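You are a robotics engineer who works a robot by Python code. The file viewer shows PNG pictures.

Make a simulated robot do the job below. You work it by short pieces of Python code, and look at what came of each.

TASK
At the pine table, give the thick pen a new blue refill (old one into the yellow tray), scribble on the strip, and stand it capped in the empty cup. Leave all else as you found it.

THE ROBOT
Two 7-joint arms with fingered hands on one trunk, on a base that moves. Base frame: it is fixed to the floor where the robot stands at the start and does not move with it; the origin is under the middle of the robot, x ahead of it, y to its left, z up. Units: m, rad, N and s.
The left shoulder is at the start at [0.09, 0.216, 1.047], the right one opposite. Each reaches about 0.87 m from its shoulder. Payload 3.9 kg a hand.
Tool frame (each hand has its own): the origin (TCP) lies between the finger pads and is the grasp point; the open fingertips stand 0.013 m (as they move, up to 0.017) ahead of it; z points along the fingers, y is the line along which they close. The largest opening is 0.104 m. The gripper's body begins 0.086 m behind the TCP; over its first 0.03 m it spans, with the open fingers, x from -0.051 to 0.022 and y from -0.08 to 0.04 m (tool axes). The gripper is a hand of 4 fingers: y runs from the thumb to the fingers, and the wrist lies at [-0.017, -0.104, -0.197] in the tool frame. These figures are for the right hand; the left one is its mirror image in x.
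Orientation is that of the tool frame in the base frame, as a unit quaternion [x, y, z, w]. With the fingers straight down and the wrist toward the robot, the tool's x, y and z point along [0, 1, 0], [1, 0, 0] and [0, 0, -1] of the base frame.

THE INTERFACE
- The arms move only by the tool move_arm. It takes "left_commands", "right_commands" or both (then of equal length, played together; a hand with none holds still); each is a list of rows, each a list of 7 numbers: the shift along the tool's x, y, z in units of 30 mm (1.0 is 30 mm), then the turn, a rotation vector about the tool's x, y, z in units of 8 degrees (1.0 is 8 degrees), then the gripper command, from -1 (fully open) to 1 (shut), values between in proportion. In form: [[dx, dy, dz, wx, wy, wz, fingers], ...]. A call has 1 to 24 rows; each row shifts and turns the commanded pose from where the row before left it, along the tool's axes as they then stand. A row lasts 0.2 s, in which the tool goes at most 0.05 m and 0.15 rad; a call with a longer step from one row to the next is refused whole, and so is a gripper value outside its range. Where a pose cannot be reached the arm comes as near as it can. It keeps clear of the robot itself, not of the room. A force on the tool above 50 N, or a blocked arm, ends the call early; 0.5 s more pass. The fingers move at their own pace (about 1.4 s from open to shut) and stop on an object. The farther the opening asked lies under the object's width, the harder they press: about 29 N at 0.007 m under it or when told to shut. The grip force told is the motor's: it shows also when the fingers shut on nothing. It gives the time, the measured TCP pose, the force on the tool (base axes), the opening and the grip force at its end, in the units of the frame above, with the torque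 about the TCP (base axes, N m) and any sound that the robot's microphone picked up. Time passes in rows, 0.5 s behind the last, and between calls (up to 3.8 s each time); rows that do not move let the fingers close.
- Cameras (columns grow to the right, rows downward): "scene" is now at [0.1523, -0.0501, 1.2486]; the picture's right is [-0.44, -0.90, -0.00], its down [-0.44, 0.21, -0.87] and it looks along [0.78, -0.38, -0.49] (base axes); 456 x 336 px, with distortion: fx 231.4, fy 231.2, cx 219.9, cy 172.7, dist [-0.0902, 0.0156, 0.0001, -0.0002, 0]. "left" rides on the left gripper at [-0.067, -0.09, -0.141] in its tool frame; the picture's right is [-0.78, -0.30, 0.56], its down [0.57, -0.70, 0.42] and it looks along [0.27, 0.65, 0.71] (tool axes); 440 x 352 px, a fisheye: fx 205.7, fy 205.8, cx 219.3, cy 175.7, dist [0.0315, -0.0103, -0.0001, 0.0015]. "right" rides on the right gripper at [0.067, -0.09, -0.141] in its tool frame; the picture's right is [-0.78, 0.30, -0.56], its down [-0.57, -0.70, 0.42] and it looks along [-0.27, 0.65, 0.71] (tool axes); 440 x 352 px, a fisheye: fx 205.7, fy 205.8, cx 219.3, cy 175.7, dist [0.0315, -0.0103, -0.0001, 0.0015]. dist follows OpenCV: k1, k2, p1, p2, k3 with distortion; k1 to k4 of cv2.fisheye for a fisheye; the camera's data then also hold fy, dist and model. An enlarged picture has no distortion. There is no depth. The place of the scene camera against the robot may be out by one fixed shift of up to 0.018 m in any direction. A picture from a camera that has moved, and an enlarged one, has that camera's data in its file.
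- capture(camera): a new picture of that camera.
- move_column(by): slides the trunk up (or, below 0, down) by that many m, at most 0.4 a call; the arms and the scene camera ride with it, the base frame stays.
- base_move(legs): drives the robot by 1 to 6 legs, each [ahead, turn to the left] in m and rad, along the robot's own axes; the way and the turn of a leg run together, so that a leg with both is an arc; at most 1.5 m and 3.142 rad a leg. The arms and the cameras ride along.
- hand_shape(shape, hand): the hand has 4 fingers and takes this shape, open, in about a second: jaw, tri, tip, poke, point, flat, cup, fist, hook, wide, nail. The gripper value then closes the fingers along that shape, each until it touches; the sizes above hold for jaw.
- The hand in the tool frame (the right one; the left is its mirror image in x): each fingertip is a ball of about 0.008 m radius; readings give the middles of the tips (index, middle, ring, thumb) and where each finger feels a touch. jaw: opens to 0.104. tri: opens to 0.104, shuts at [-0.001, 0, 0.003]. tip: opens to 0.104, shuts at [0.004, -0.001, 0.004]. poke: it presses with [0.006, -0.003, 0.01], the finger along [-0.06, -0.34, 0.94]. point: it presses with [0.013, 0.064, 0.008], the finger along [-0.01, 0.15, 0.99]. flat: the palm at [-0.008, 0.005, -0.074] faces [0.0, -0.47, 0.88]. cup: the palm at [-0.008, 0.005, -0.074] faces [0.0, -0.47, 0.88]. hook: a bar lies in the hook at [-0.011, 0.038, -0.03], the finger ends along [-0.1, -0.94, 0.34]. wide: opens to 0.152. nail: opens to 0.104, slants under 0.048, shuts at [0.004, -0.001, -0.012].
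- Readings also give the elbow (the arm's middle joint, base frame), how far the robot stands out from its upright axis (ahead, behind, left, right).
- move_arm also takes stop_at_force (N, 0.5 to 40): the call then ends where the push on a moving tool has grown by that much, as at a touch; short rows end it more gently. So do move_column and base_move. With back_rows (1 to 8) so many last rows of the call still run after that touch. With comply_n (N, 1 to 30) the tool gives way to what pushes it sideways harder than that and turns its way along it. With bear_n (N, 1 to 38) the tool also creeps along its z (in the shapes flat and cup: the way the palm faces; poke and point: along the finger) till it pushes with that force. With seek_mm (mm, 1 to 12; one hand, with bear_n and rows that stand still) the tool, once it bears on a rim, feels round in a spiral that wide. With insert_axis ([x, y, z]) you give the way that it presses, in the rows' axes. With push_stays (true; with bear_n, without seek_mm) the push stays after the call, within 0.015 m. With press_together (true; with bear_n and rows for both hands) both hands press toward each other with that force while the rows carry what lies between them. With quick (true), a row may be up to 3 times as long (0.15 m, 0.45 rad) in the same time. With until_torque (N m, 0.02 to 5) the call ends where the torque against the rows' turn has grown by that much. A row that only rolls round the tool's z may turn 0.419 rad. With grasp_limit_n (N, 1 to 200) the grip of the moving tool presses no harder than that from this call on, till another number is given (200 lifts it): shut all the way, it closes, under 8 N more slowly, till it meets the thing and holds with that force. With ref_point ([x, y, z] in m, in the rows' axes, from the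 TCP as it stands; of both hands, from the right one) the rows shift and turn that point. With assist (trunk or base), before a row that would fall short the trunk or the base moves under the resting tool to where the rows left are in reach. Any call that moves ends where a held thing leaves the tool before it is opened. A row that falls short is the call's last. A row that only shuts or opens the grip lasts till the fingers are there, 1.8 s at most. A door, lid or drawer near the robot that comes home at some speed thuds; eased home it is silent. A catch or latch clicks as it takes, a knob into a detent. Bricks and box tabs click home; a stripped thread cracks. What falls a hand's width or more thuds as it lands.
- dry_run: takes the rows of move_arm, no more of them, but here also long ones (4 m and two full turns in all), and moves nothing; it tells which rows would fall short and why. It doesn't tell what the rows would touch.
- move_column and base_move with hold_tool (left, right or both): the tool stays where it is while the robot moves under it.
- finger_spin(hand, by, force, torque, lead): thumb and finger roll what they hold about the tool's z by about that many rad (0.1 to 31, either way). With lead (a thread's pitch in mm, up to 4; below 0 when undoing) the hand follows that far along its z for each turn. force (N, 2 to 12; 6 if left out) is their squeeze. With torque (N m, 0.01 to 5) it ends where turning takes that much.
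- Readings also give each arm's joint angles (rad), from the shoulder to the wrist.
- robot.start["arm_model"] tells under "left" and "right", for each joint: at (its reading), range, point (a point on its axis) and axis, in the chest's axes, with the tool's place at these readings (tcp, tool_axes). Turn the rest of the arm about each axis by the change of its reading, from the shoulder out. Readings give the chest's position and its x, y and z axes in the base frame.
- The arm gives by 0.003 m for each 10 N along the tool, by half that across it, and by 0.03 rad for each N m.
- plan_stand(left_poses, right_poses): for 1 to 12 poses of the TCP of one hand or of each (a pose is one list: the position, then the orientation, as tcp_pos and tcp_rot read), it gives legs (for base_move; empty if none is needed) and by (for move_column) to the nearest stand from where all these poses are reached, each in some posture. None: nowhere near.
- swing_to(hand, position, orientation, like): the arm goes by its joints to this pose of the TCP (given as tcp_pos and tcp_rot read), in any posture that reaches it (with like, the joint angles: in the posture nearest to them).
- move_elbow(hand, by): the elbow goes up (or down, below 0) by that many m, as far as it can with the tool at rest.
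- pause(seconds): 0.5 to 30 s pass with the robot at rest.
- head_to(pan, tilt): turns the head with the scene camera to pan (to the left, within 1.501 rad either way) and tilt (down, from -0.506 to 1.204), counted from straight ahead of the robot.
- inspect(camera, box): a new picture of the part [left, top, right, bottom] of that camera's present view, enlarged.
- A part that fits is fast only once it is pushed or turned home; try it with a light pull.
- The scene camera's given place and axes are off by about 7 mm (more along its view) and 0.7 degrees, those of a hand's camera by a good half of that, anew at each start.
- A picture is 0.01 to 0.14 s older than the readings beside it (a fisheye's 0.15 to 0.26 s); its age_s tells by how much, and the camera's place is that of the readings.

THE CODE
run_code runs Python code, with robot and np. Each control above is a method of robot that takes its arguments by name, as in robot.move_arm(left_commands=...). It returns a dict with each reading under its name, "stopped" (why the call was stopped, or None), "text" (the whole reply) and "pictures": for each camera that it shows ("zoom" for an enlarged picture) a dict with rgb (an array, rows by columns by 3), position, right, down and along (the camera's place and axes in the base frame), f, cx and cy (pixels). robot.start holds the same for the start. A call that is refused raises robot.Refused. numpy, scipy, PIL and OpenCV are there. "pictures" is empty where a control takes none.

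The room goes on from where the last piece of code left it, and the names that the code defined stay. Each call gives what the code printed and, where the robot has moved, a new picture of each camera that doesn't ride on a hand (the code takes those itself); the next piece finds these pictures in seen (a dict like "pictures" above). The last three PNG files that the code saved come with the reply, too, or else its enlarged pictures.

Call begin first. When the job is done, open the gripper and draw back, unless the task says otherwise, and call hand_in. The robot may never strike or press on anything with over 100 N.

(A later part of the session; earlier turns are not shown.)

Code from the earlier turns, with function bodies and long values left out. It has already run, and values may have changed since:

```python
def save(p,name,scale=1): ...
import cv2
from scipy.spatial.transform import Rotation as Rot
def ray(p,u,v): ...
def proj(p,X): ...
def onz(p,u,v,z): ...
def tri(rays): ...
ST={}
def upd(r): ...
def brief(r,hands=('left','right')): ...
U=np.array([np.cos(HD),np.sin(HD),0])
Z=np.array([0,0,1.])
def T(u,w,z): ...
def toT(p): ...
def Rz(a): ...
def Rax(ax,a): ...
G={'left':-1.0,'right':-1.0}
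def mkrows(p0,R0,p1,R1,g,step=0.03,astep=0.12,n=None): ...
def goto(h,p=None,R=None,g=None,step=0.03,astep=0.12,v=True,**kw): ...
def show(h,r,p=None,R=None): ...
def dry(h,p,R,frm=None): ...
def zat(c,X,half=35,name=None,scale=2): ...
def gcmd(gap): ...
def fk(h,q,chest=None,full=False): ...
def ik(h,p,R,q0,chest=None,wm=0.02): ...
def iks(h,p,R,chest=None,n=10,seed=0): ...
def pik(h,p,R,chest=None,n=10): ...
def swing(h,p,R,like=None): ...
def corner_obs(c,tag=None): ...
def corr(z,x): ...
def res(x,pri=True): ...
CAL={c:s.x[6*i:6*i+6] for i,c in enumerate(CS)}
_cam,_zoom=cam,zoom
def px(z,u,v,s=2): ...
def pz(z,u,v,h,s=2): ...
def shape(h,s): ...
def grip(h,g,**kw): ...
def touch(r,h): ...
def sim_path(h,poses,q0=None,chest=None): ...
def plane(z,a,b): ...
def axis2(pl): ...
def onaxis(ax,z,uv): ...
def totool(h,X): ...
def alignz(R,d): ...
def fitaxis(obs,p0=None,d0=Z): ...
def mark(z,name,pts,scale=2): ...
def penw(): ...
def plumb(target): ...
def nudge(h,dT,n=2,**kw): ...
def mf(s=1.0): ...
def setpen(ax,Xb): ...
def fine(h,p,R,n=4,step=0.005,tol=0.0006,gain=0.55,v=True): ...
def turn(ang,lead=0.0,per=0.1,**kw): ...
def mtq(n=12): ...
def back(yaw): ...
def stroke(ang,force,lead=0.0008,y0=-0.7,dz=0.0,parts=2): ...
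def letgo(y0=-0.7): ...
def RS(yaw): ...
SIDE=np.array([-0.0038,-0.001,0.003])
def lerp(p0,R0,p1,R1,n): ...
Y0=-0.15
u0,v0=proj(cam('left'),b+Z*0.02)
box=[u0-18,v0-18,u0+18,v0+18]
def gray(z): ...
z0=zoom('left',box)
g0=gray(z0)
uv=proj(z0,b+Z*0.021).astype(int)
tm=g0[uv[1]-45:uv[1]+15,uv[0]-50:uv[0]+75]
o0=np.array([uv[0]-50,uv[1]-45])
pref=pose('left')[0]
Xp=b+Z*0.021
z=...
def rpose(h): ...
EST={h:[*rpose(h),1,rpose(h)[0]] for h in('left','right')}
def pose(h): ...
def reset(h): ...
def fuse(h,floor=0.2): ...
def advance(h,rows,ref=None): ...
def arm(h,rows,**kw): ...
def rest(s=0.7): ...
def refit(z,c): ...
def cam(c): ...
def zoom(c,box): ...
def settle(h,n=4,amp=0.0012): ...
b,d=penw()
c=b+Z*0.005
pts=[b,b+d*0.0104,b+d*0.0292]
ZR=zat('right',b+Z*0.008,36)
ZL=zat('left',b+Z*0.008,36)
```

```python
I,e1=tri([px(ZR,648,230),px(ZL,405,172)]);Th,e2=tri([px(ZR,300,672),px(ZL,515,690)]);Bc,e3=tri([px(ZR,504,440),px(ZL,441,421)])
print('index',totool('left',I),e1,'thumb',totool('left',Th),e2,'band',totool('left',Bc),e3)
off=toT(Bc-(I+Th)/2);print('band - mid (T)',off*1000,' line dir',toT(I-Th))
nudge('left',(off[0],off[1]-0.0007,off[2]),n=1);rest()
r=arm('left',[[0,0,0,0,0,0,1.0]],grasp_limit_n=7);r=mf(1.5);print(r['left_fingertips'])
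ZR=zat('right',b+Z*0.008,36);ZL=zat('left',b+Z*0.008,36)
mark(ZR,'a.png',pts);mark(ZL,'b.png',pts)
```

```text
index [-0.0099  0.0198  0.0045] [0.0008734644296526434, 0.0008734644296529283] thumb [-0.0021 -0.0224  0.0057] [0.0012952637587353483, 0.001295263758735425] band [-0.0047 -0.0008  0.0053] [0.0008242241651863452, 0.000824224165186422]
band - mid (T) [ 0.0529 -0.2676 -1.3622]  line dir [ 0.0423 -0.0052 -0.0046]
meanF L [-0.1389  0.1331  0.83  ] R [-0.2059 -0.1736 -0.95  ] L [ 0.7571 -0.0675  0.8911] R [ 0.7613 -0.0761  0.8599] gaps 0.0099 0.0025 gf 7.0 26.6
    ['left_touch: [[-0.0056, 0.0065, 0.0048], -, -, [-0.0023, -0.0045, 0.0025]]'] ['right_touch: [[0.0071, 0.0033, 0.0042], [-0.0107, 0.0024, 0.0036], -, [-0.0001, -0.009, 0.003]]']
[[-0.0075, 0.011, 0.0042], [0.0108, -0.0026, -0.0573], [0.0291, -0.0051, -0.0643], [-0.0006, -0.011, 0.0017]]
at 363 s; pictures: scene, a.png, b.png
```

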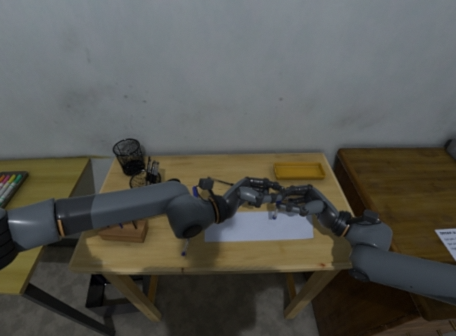

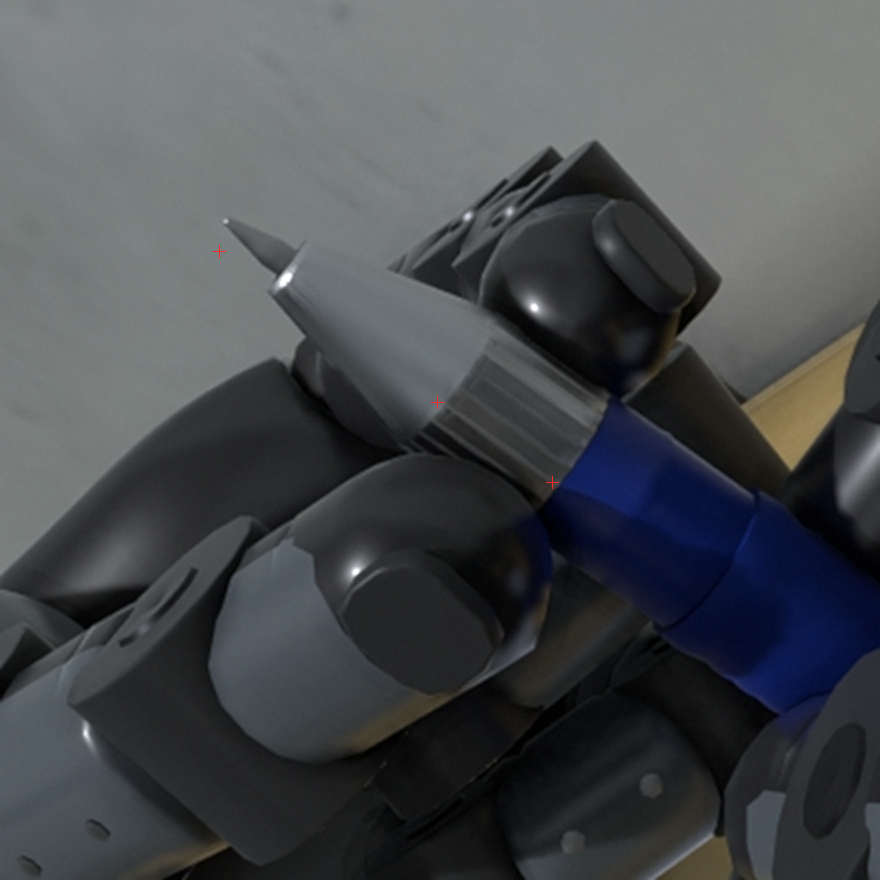

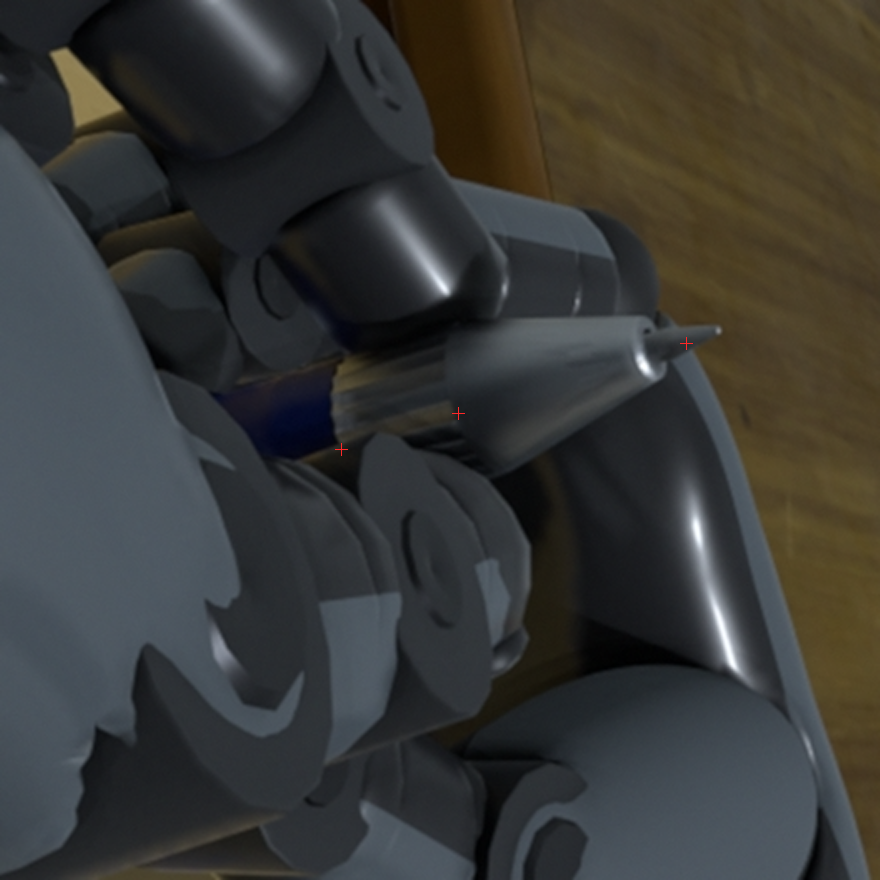

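```python
SIDE=np.array([-0.004,0.001,0.0035])
def vturn(h,ang,ref,per=0.05,lift=0.0,**kw):
    n=int(np.ceil(abs(ang)/per));up=pose(h)[1].T@Z
    row=[*map(float,up*lift/n/0.03),*map(float,up*ang/n/np.radians(8)),G[h]]
    return arm(h,[row]*n,ref_point=[float(x) for x in ref],**kw)
def tq(n=5):
    a=[];F=[]
    for i in range(n):
        r=upd(robot.pause(seconds=0.5));a.append((r['right_torque'][2]-r['left_torque'][2])/2);F.append((np.array(r['left_mean force'])-np.array(r['right_mean force']))/2)
    print(f"tq {np.mean(a):.3f} F {toT(np.mean(F,0))} L gap {r['left_finger_gap']} gf {r['left_grip_force']} R gap {r['right_finger_gap']} gf {r['right_grip_force']}",touch(r,'left'),touch(r,'right'));return r
def heard(r):
    h=[l for l in r['text'].split('\n') if 'heard' in l]
    if h or r['stopped']: print('   ',h,r['stopped'])
r=arm('left',[[0,0,0,0,0,0,1.0]],grasp_limit_n=16);r=tq()
ims=[zat('right',b+Z*0.005,18)['rgb']]
for k in range(3):
    r=vturn('left',0.15,SIDE);heard(r);r=tq()
    ims.append(zat('right',b+Z*0.005,18)['rgb'])
save(np.vstack([np.hstack(ims[:2]),np.hstack(ims[2:])]),'a.png')
```

```text
tq 0.003 F [0.6332 1.8944 1.186 ] L gap 0.006 gf 15.8 R gap 0.0017 gf 25.8 ['left_touch: [-, -, -, [-0.0038, -0.0019, 0.0059]]'] ['right_touch: [[0.007, 0.003, 0.0037], [-0.0112, 0.0032, 0.0047], -, [0.0004, -0.0092, 0.0024]]']
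tq 0.047 F [0.1316 2.1685 2.885 ] L gap 0.0061 gf 15.9 R gap 0.0024 gf 25.8 ['left_touch: [[-0.0056, 0.0034, 0.0075], -, -, [-0.0027, -0.0026, 0.008]]'] ['right_touch: [[0.0073, 0.0033, 0.0023], [-0.0111, 0.0036, 0.0065], -, [0.0009, -0.009, 0.0044]]']
tq 0.075 F [-1.1428  1.4522  2.827 ] L gap 0.0061 gf 15.9 R gap 0.0031 gf 26.2 ['left_touch: [[-0.0057, 0.0038, 0.0094], -, -, [-0.0013, -0.0019, 0.0082]]'] ['right_touch: [[0.0063, 0.0034, 0.0028], [-0.0096, 0.0036, 0.0061], -, [0.0006, -0.009, 0.0045]]']
tq 0.091 F [-1.4255  0.3851  2.765 ] L gap 0.0058 gf 15.9 R gap 0.0034 gf 26.0 ['left_touch: [[-0.0052, 0.0053, 0.0106], -, -, [-0.0012, -0.0026, 0.0068]]'] ['right_touch: [[0.007, 0.0051, 0.0026], [-0.0099, 0.0028, 0.0055], -, [0.0007, -0.0083, 0.0037]]']
at 377 s; pictures: scene, a.png
```

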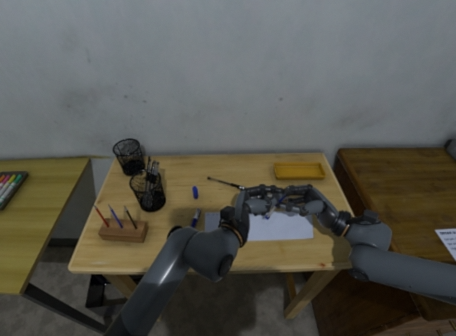

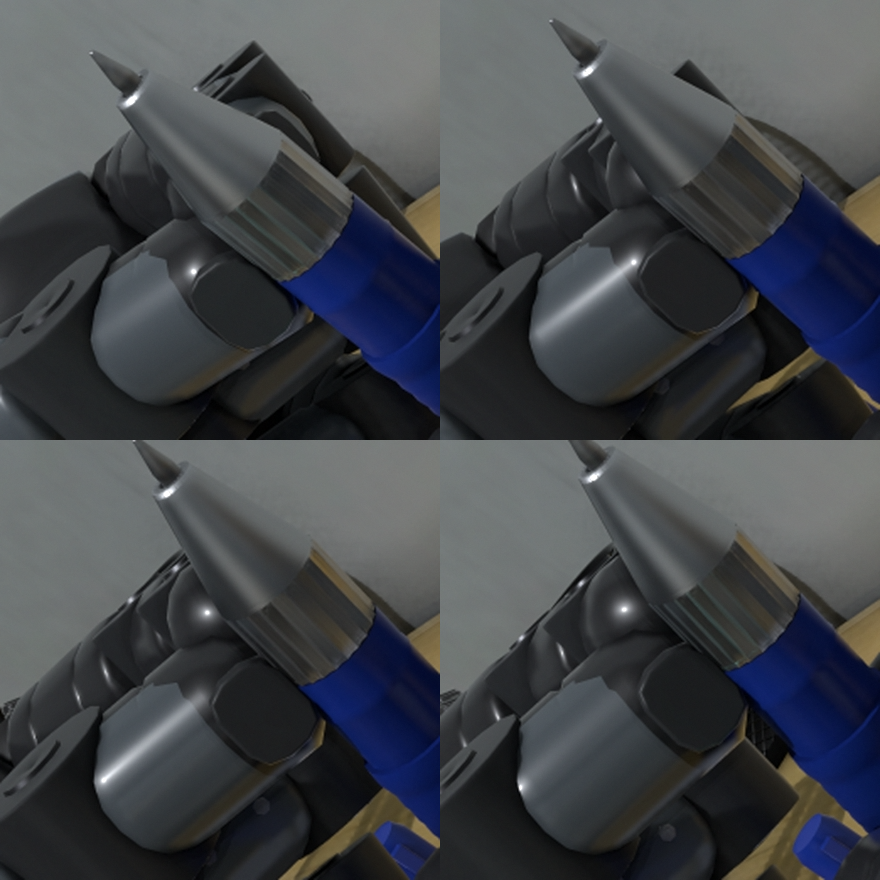

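```python
r=vturn('left',-0.15,SIDE);r=arm('left',[[0,0,0,0,0,0,1.0]]*3,grasp_limit_n=5)
r=arm('left',[[0,0,0,0,0,0,gcmd(g)] for g in np.linspace(0.006,0.032,8)]);r=mf(1.0);print(r['right_fingertips'])
r=vturn('left',-0.3,SIDE);rest(1)
ZR=zat('right',b+Z*0.008,36);ZL=zat('left',b+Z*0.008,36);ZS=zat('scene',b-Z*0.04,28)
mark(ZR,'a.png',pts);mark(ZL,'b.png',pts);mark(ZS,'c.png',pts)
```

```text
meanF L [-0.0224 -0.1233 -0.17  ] R [-0.253   0.0004 -0.17  ] L [ 0.756  -0.0681  0.8911] R [ 0.7615 -0.0761  0.8596] gaps 0.0319 0.0019 gf 0.0 25.8
    [] ['right_touch: [[0.0072, 0.0037, 0.0033], [-0.0094, 0.0025, 0.0071], -, [-0.0002, -0.0076, 0.0038]]']
[[0.007, 0.0075, 0.0038], [-0.0112, 0.0075, 0.0043], [-0.0303, -0.0045, -0.064], [0.0006, -0.013, 0.0038]]
at 386 s; pictures: scene, a.png, b.png, c.png
```

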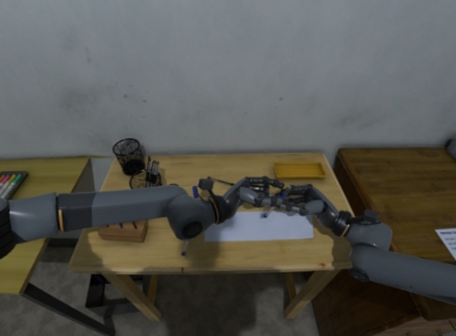

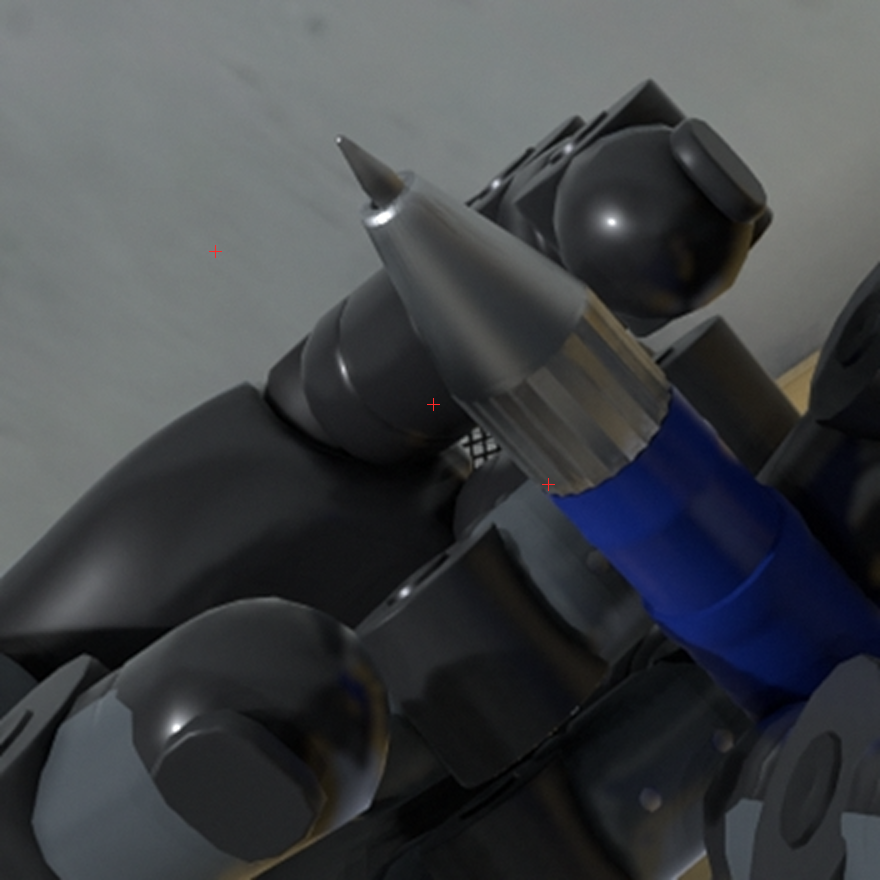

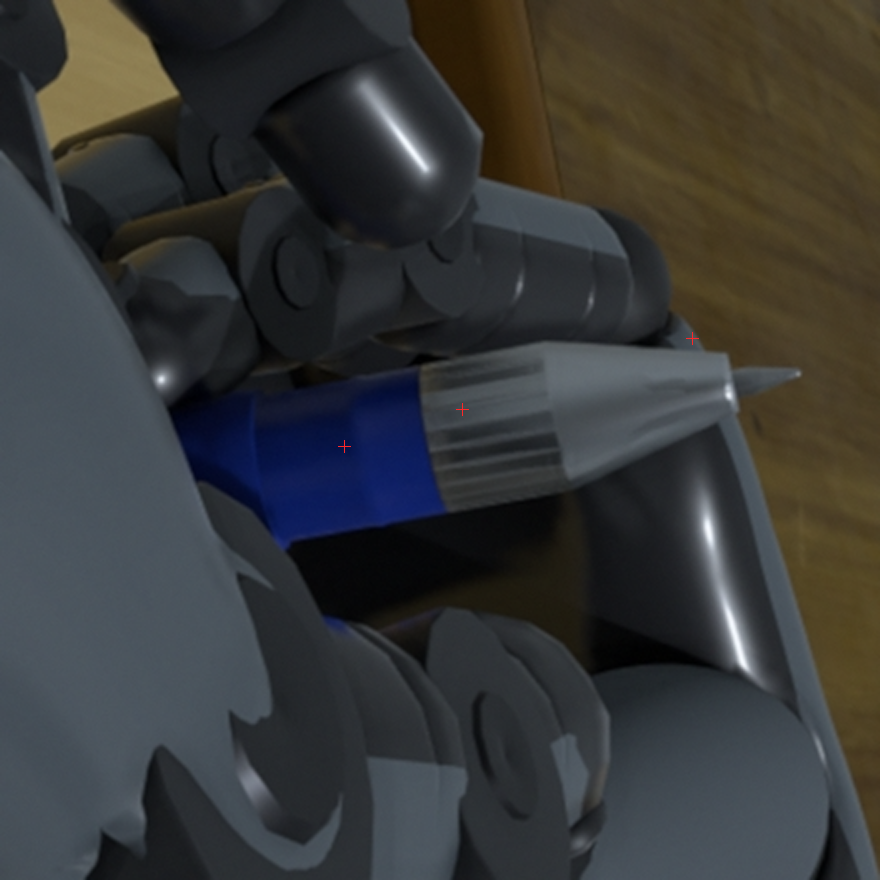

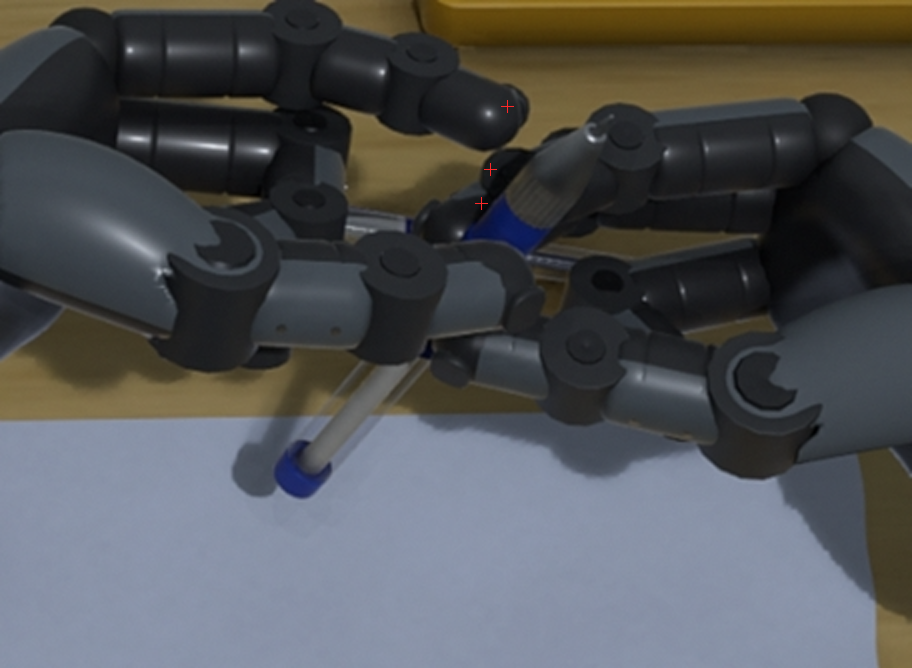

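```python
ax=fitaxis([(ZR,(340,139),1),(ZR,(611.5,440.5),1),(ZR,(726,565),1),(ZL,(801,372),1),(ZL,(432.5,439),1),(ZL,(270,471),1),(ZS,(302,470),0.2)])
for c_,z,uvs in(('R',ZR,[(340,139),(389,198),(611.5,440.5),(726,565)]),('L',ZL,[(801,372),(732,383),(432.5,439),(270,471)])):
    X=[onaxis(ax,z,uv) for uv in uvs];print(c_,[round(1000*np.linalg.norm(X[i]-X[i+1]),2) for i in range(3)],toT(X[2]))
setpen(ax,(onaxis(ax,ZR,(611.5,440.5))+onaxis(ax,ZL,(432.5,439)))/2)
print(totool('left',penw()[0]+penw()[1]*0.005))
```

```text
axis [ 0.7582 -0.0667  0.86  ] [-0.0063 -0.3342  0.9425] res mm [-0.13  0.1   0.07 -0.22  0.16  0.14 -0.31]
R [np.float64(5.29), np.float64(24.92), np.float64(14.42)] [ 0.758  -0.0776  0.8908]
L [np.float64(5.26), np.float64(23.52), np.float64(13.18)] [ 0.758  -0.0786  0.8936]
PEN {'base': array([ 0.0326, -0.0031, -0.0028]), 'd': array([ 0.9344,  0.0029, -0.3563])} at x=0: [ 0.     -0.0032  0.0097]
[-0.0064  0.0009  0.0121]
at 386 s; pictures: none, as the robot has not moved
```

```python
b,d=penw();c=b+d*0.005
SIDE=np.array([-0.0042,0.0,0.0022])
goto('left',c-RS(0)@SIDE,RS(0),step=0.004,astep=0.05,g=gcmd(0.027));rest(1)
pts=[b,b+d*0.0104,b+d*0.0292]
ZR=zat('right',c,36);ZL=zat('left',c,36)
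mark(ZR,'a.png',pts);mark(ZL,'b.png',pts);print(ST['left_fingertips'])
```

```text
left T=[ 0.7568 -0.0776  0.8929] F=[-0.4117 -0.3471  0.6   ] tq=[ 0.0063  0.0126 -0.01  ] gap=0.0271 gf=0.0 err=[ 0. -0.  0.]mm 0.000rad stopped: None
    ["left joints allow a turn about the tool's z of: [2.793, -6.283]"]
[[-0.0085, 0.0199, 0.0037], [0.0107, -0.0027, -0.0452], [0.0303, -0.0063, -0.0548], [0.0002, -0.0227, 0.0031]]
at 388 s; pictures: scene, a.png, b.png
```

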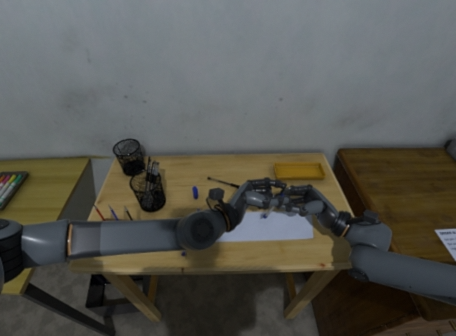

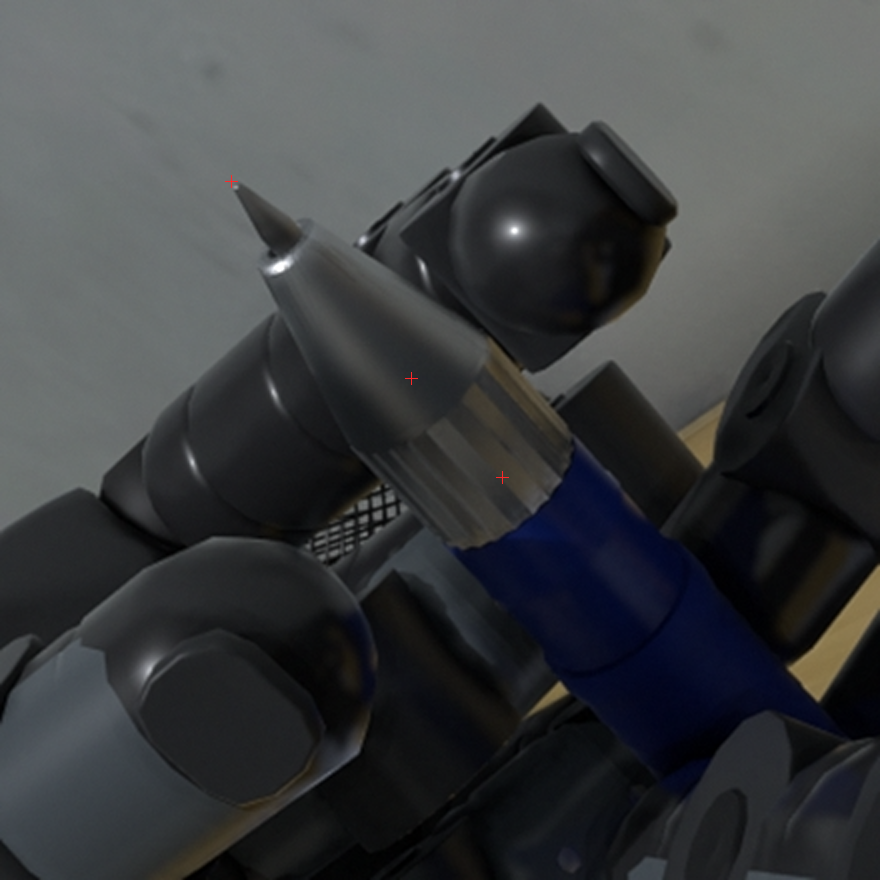

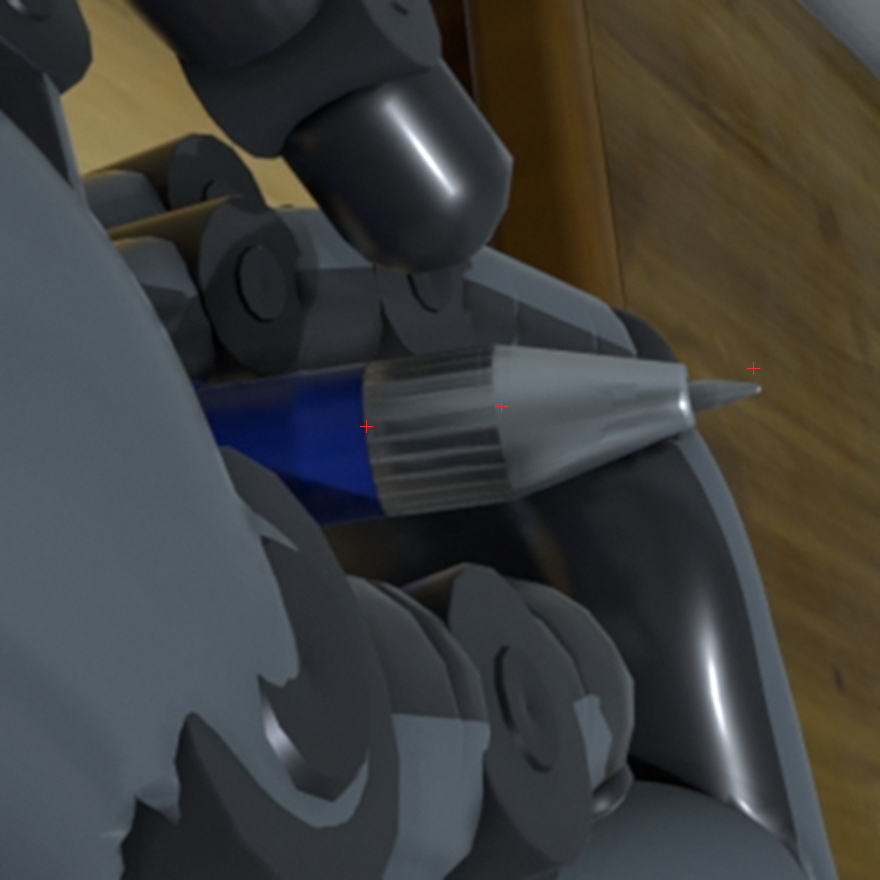

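```python
I,e1=tri([px(ZR,555,235),px(ZL,418,175)]);Th,e2=tri([px(ZR,255,660),px(ZL,525,672)]);Bc,e3=tri([px(ZR,466,441),px(ZL,439,431)])
print('index',totool('left',I),e1,'thumb',totool('left',Th),e2,'band',totool('left',Bc),e3)
off=toT(Bc-(I+Th)/2);print('band - mid (T)',off*1000,' line dir',toT(I-Th))
nudge('left',(off[0]-0.0005,off[1]-0.0025,off[2]-0.0003),n=1);rest()
r=arm('left',[[0,0,0,0,0,0,1.0]],grasp_limit_n=7);r=mf(1.0);print(r['left_fingertips'])
ZR=zat('right',c,36,'a.png');ZL=zat('left',c,36,'b.png')
```

```text
index [-0.0106  0.0183  0.0015] [0.0002501710806752582, 0.00025017108067524636] thumb [-0.0029 -0.0221  0.0019] [0.0013559163970013706, 0.0013559163970015956] band [-0.0036 -0.001   0.0034] [0.0002912926978954026, 0.0002912926978951574]
band - mid (T) [-0.0451 -1.7551 -3.2644]  line dir [ 0.0409  0.0005 -0.0041]
meanF L [-0.0292 -0.4205  0.1   ] R [-0.3409  0.3295  0.03  ] L [ 0.7564 -0.0817  0.8892] R [ 0.7615 -0.0761  0.8596] gaps 0.0069 0.003 gf 3.0 26.0
    ['left_touch: [[-0.0071, 0.0048, 0.0031], -, -, [-0.0031, -0.0063, 0.002]]'] ['right_touch: [[0.0074, 0.003, 0.003], [-0.0104, 0.003, 0.0071], -, [0.0007, -0.0089, 0.004]]']
[[-0.008, 0.0113, 0.0046], [0.0107, -0.0026, -0.0532], [0.03, -0.0066, -0.0607], [0.0004, -0.0126, 0.0032]]
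at 392 s; pictures: scene, a.png, b.png
```

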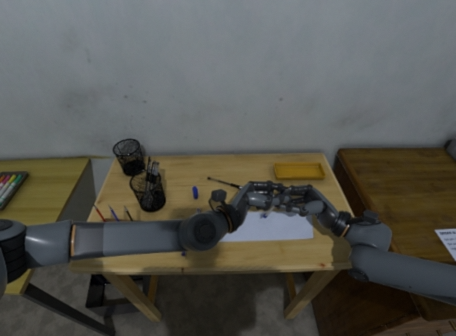

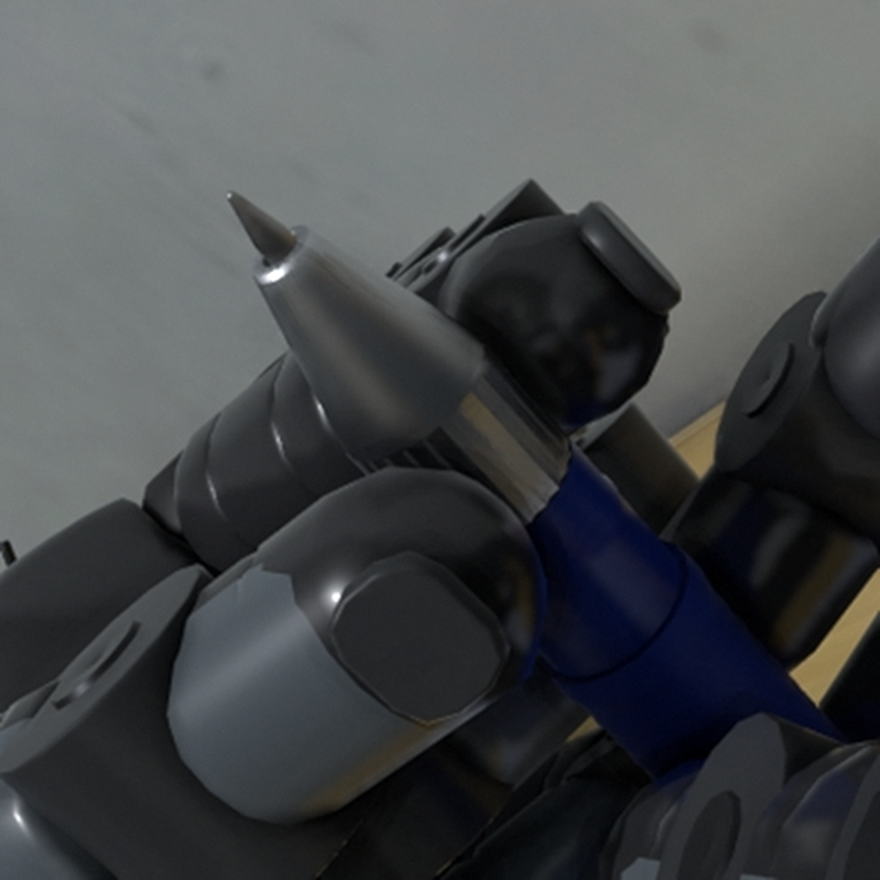

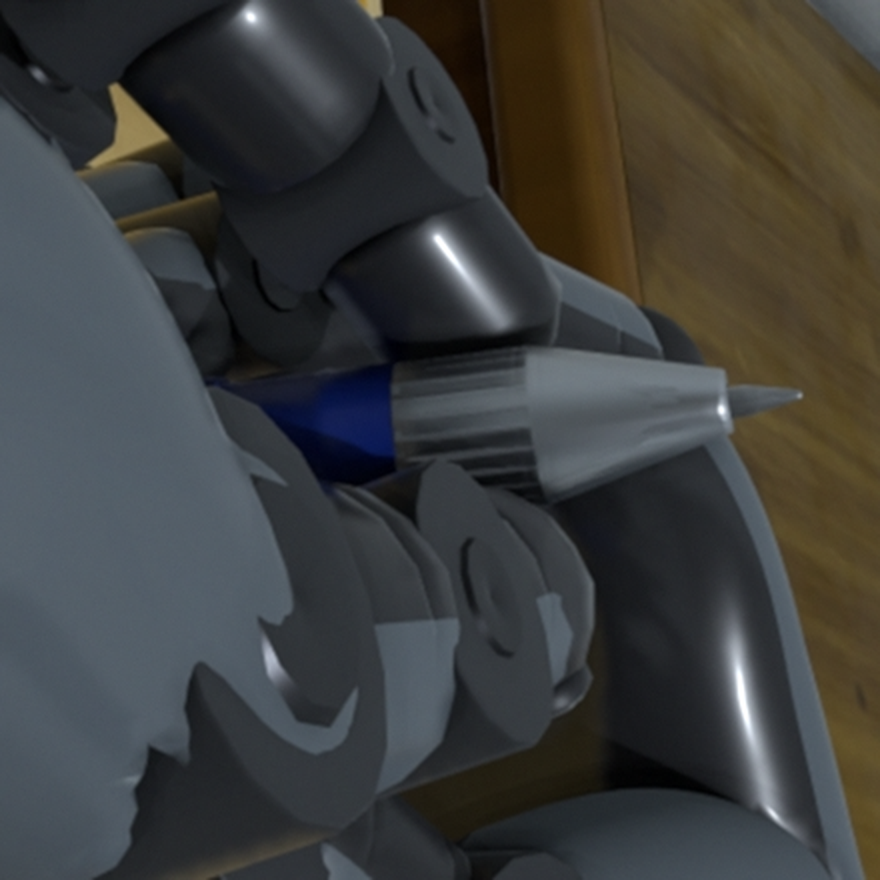

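```python
r=arm('left',[[0,0,0,0,0,0,1.0]]*4,grasp_limit_n=8);r=mf(1.0);print(r['left_fingertips'])
if r['left_grip_force']>5 and r['left_finger_gap']>0.004:
    r=arm('right',[[0,0,0,0,0,0,1.0]]*3,grasp_limit_n=5)
    r=arm('right',[[0,0,0,0,0,0,gcmd(g)] for g in np.linspace(0.004,0.034,8)]);r=mf(1.0);print(r['left_fingertips'])
ZR=zat('right',c-Z*0.02,60,'a.png');ZL=zat('left',c,36,'b.png');ZS=zat('scene',b-Z*0.04,28,'c.png')
```

```text
meanF L [ 0.256  -0.0732 -0.13  ] R [-0.2748  0.1618 -0.01  ] L [ 0.7564 -0.0817  0.8892] R [ 0.7615 -0.0761  0.8596] gaps 0.0069 0.003 gf 3.4 26.0
    ['left_touch: [[-0.0065, 0.0054, 0.0025], -, -, [-0.0035, -0.0053, 0.001]]'] ['right_touch: [[0.0068, 0.0027, 0.0032], [-0.0097, 0.0024, 0.0065], -, [0.002, -0.0096, 0.0045]]']
[[-0.008, 0.0113, 0.0046], [0.0104, -0.0026, -0.0517], [0.03, -0.0066, -0.0607], [0.0004, -0.0126, 0.0032]]
at 394 s; pictures: scene, a.png, b.png, c.png
```

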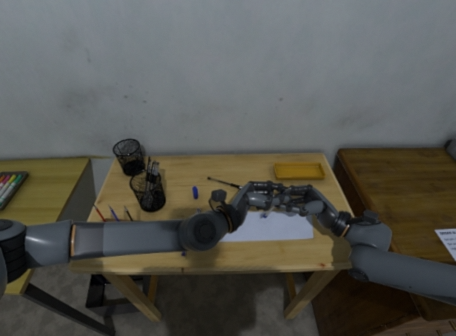

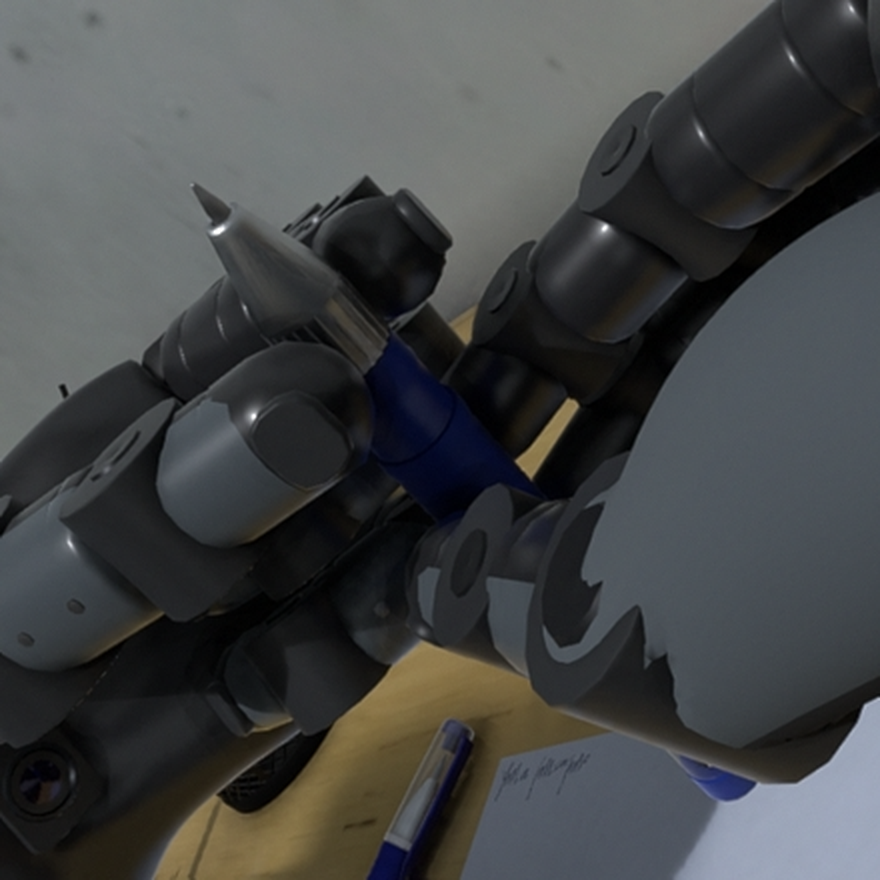

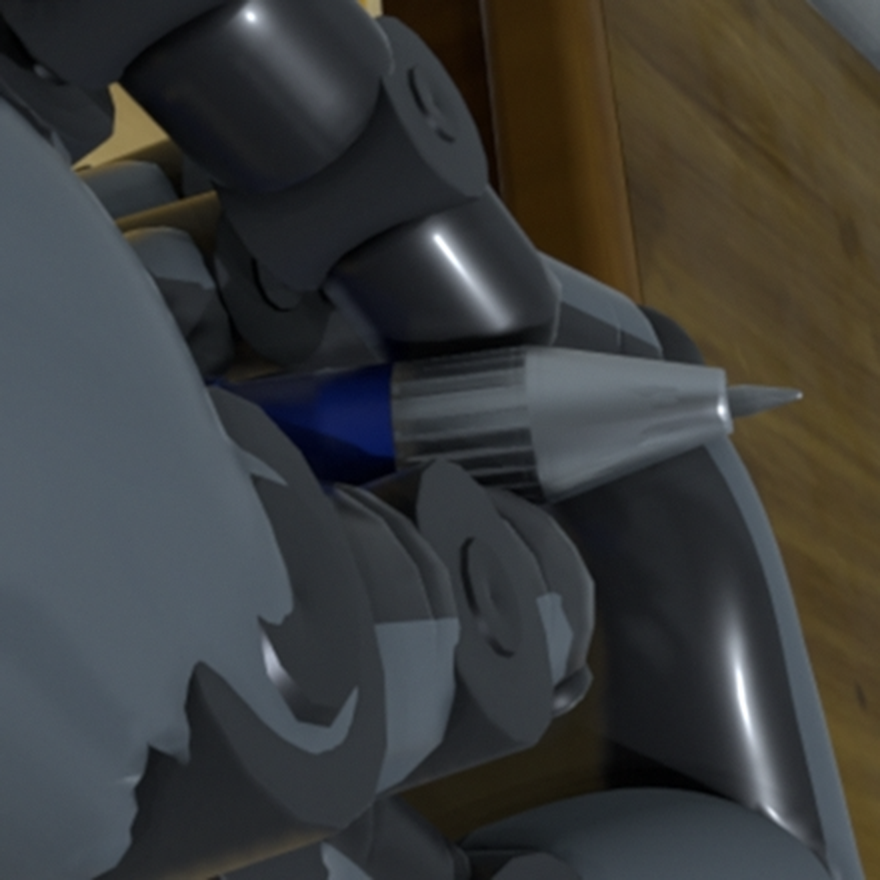

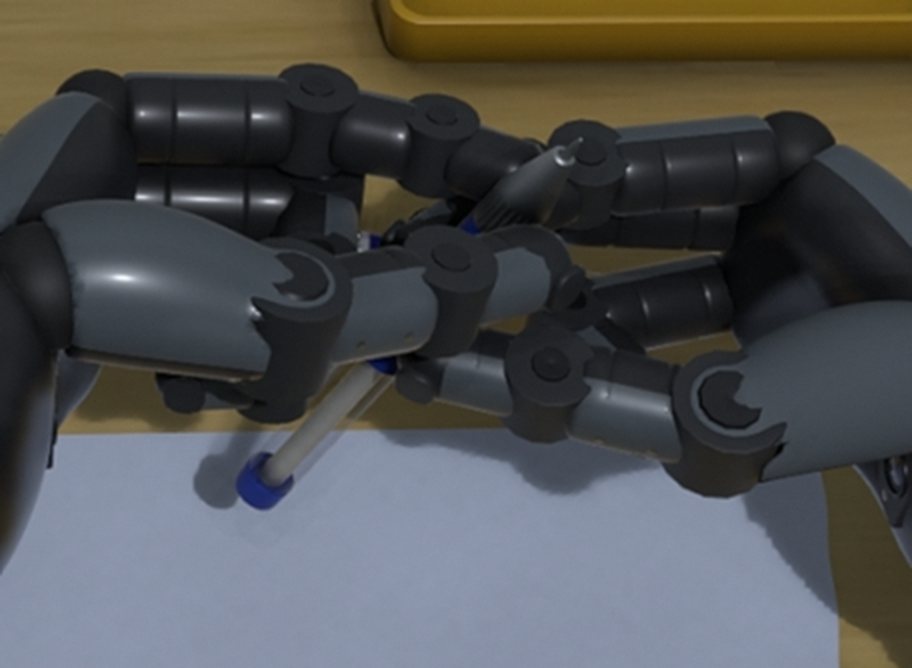

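```python
r=arm('left',[[0,0,0,0,0,0,1.0]]*2,grasp_limit_n=10);r=mf(1.0);print(r['left_fingertips'])
if r['left_grip_force']>5 and r['left_finger_gap']>0.004:
    r=arm('right',[[0,0,0,0,0,0,1.0]]*3,grasp_limit_n=5)
    r=arm('right',[[0,0,0,0,0,0,gcmd(g)] for g in np.linspace(0.004,0.034,8)]);r=mf(1.0);print(r['left_fingertips'])
ZR=zat('right',c-Z*0.02,60,'a.png');ZL=zat('left',c,36,'b.png');ZS=zat('scene',b-Z*0.04,28,'c.png')
```

```text
meanF L [ 0.1384 -0.4493 -0.26  ] R [-0.0049  0.8096 -0.16  ] L [ 0.7564 -0.0817  0.8892] R [ 0.7615 -0.0761  0.8596] gaps 0.0084 0.003 gf 4.5 26.0
    ['left_touch: [[-0.0065, 0.0047, 0.002], -, -, [-0.0028, -0.0051, 0.0009]]'] ['right_touch: [[0.0066, 0.0028, 0.003], [-0.0097, 0.0023, 0.0078], -, [0.0011, -0.0089, 0.0031]]']
[[-0.0089, 0.0101, 0.004], [0.0112, -0.0034, -0.0532], [0.0307, -0.0049, -0.0613], [-0.0001, -0.0113, 0.0018]]
at 395 s; pictures: scene, a.png, b.png, c.png
```

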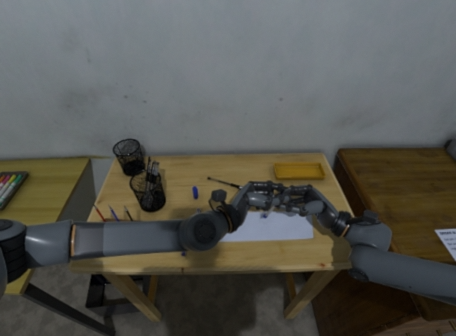

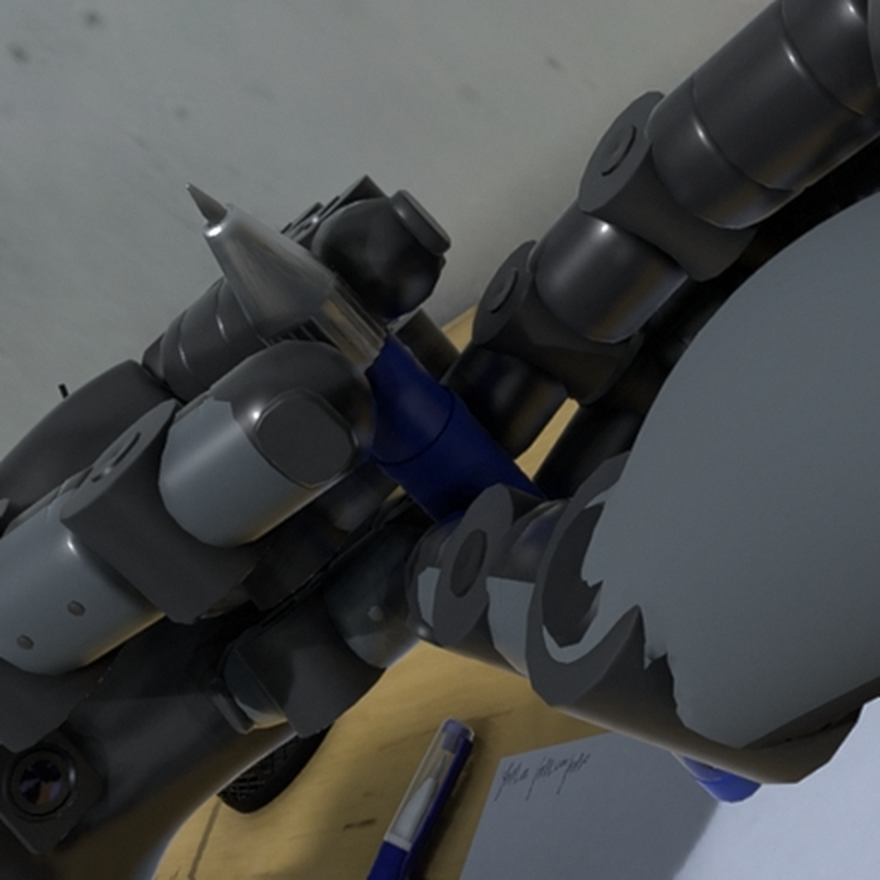

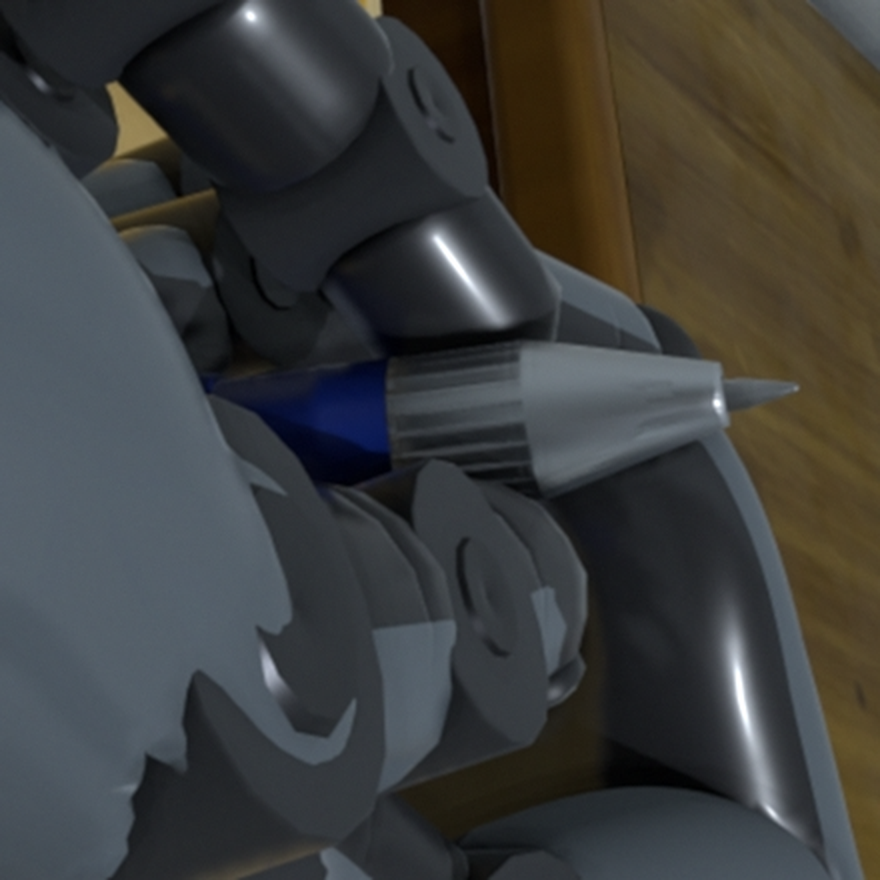

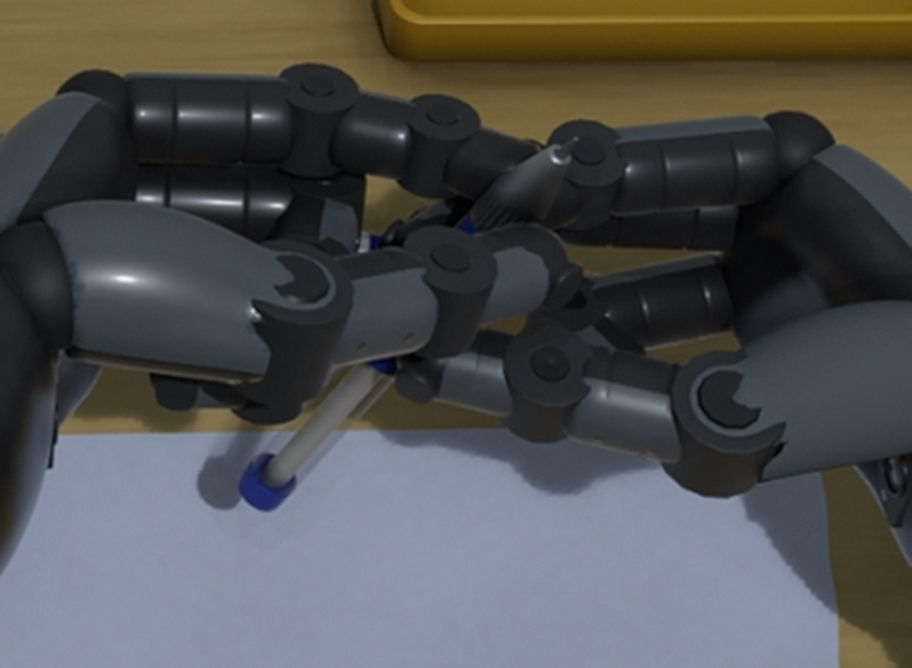

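```python
r=arm('right',[[0,0,0,0,0,0,1.0]]*3,grasp_limit_n=5)
r=arm('right',[[0,0,0,0,0,0,gcmd(g)] for g in np.linspace(0.004,0.034,8)]);r=mf(1.0);print(r['left_fingertips'])
ZR=zat('right',c-Z*0.02,60,'a.png');ZL=zat('left',c,36,'b.png');ZS=zat('scene',b-Z*0.04,28,'c.png')
```

```text
meanF L [-0.2692 -0.2051 -0.28  ] R [ 0.0916 -0.0539  0.03  ] L [ 0.7564 -0.0817  0.8892] R [ 0.7615 -0.0761  0.8596] gaps 0.0084 0.0337 gf 4.6 0.1
    ['left_touch: [[-0.0063, 0.0045, 0.001], -, -, [-0.0027, -0.0055, -0.0003]]'] []
[[-0.0089, 0.0101, 0.004], [0.0112, -0.0034, -0.0532], [0.0307, -0.0049, -0.0613], [-0.0002, -0.0103, 0.0021]]
at 400 s; pictures: scene, a.png, b.png, c.png
```

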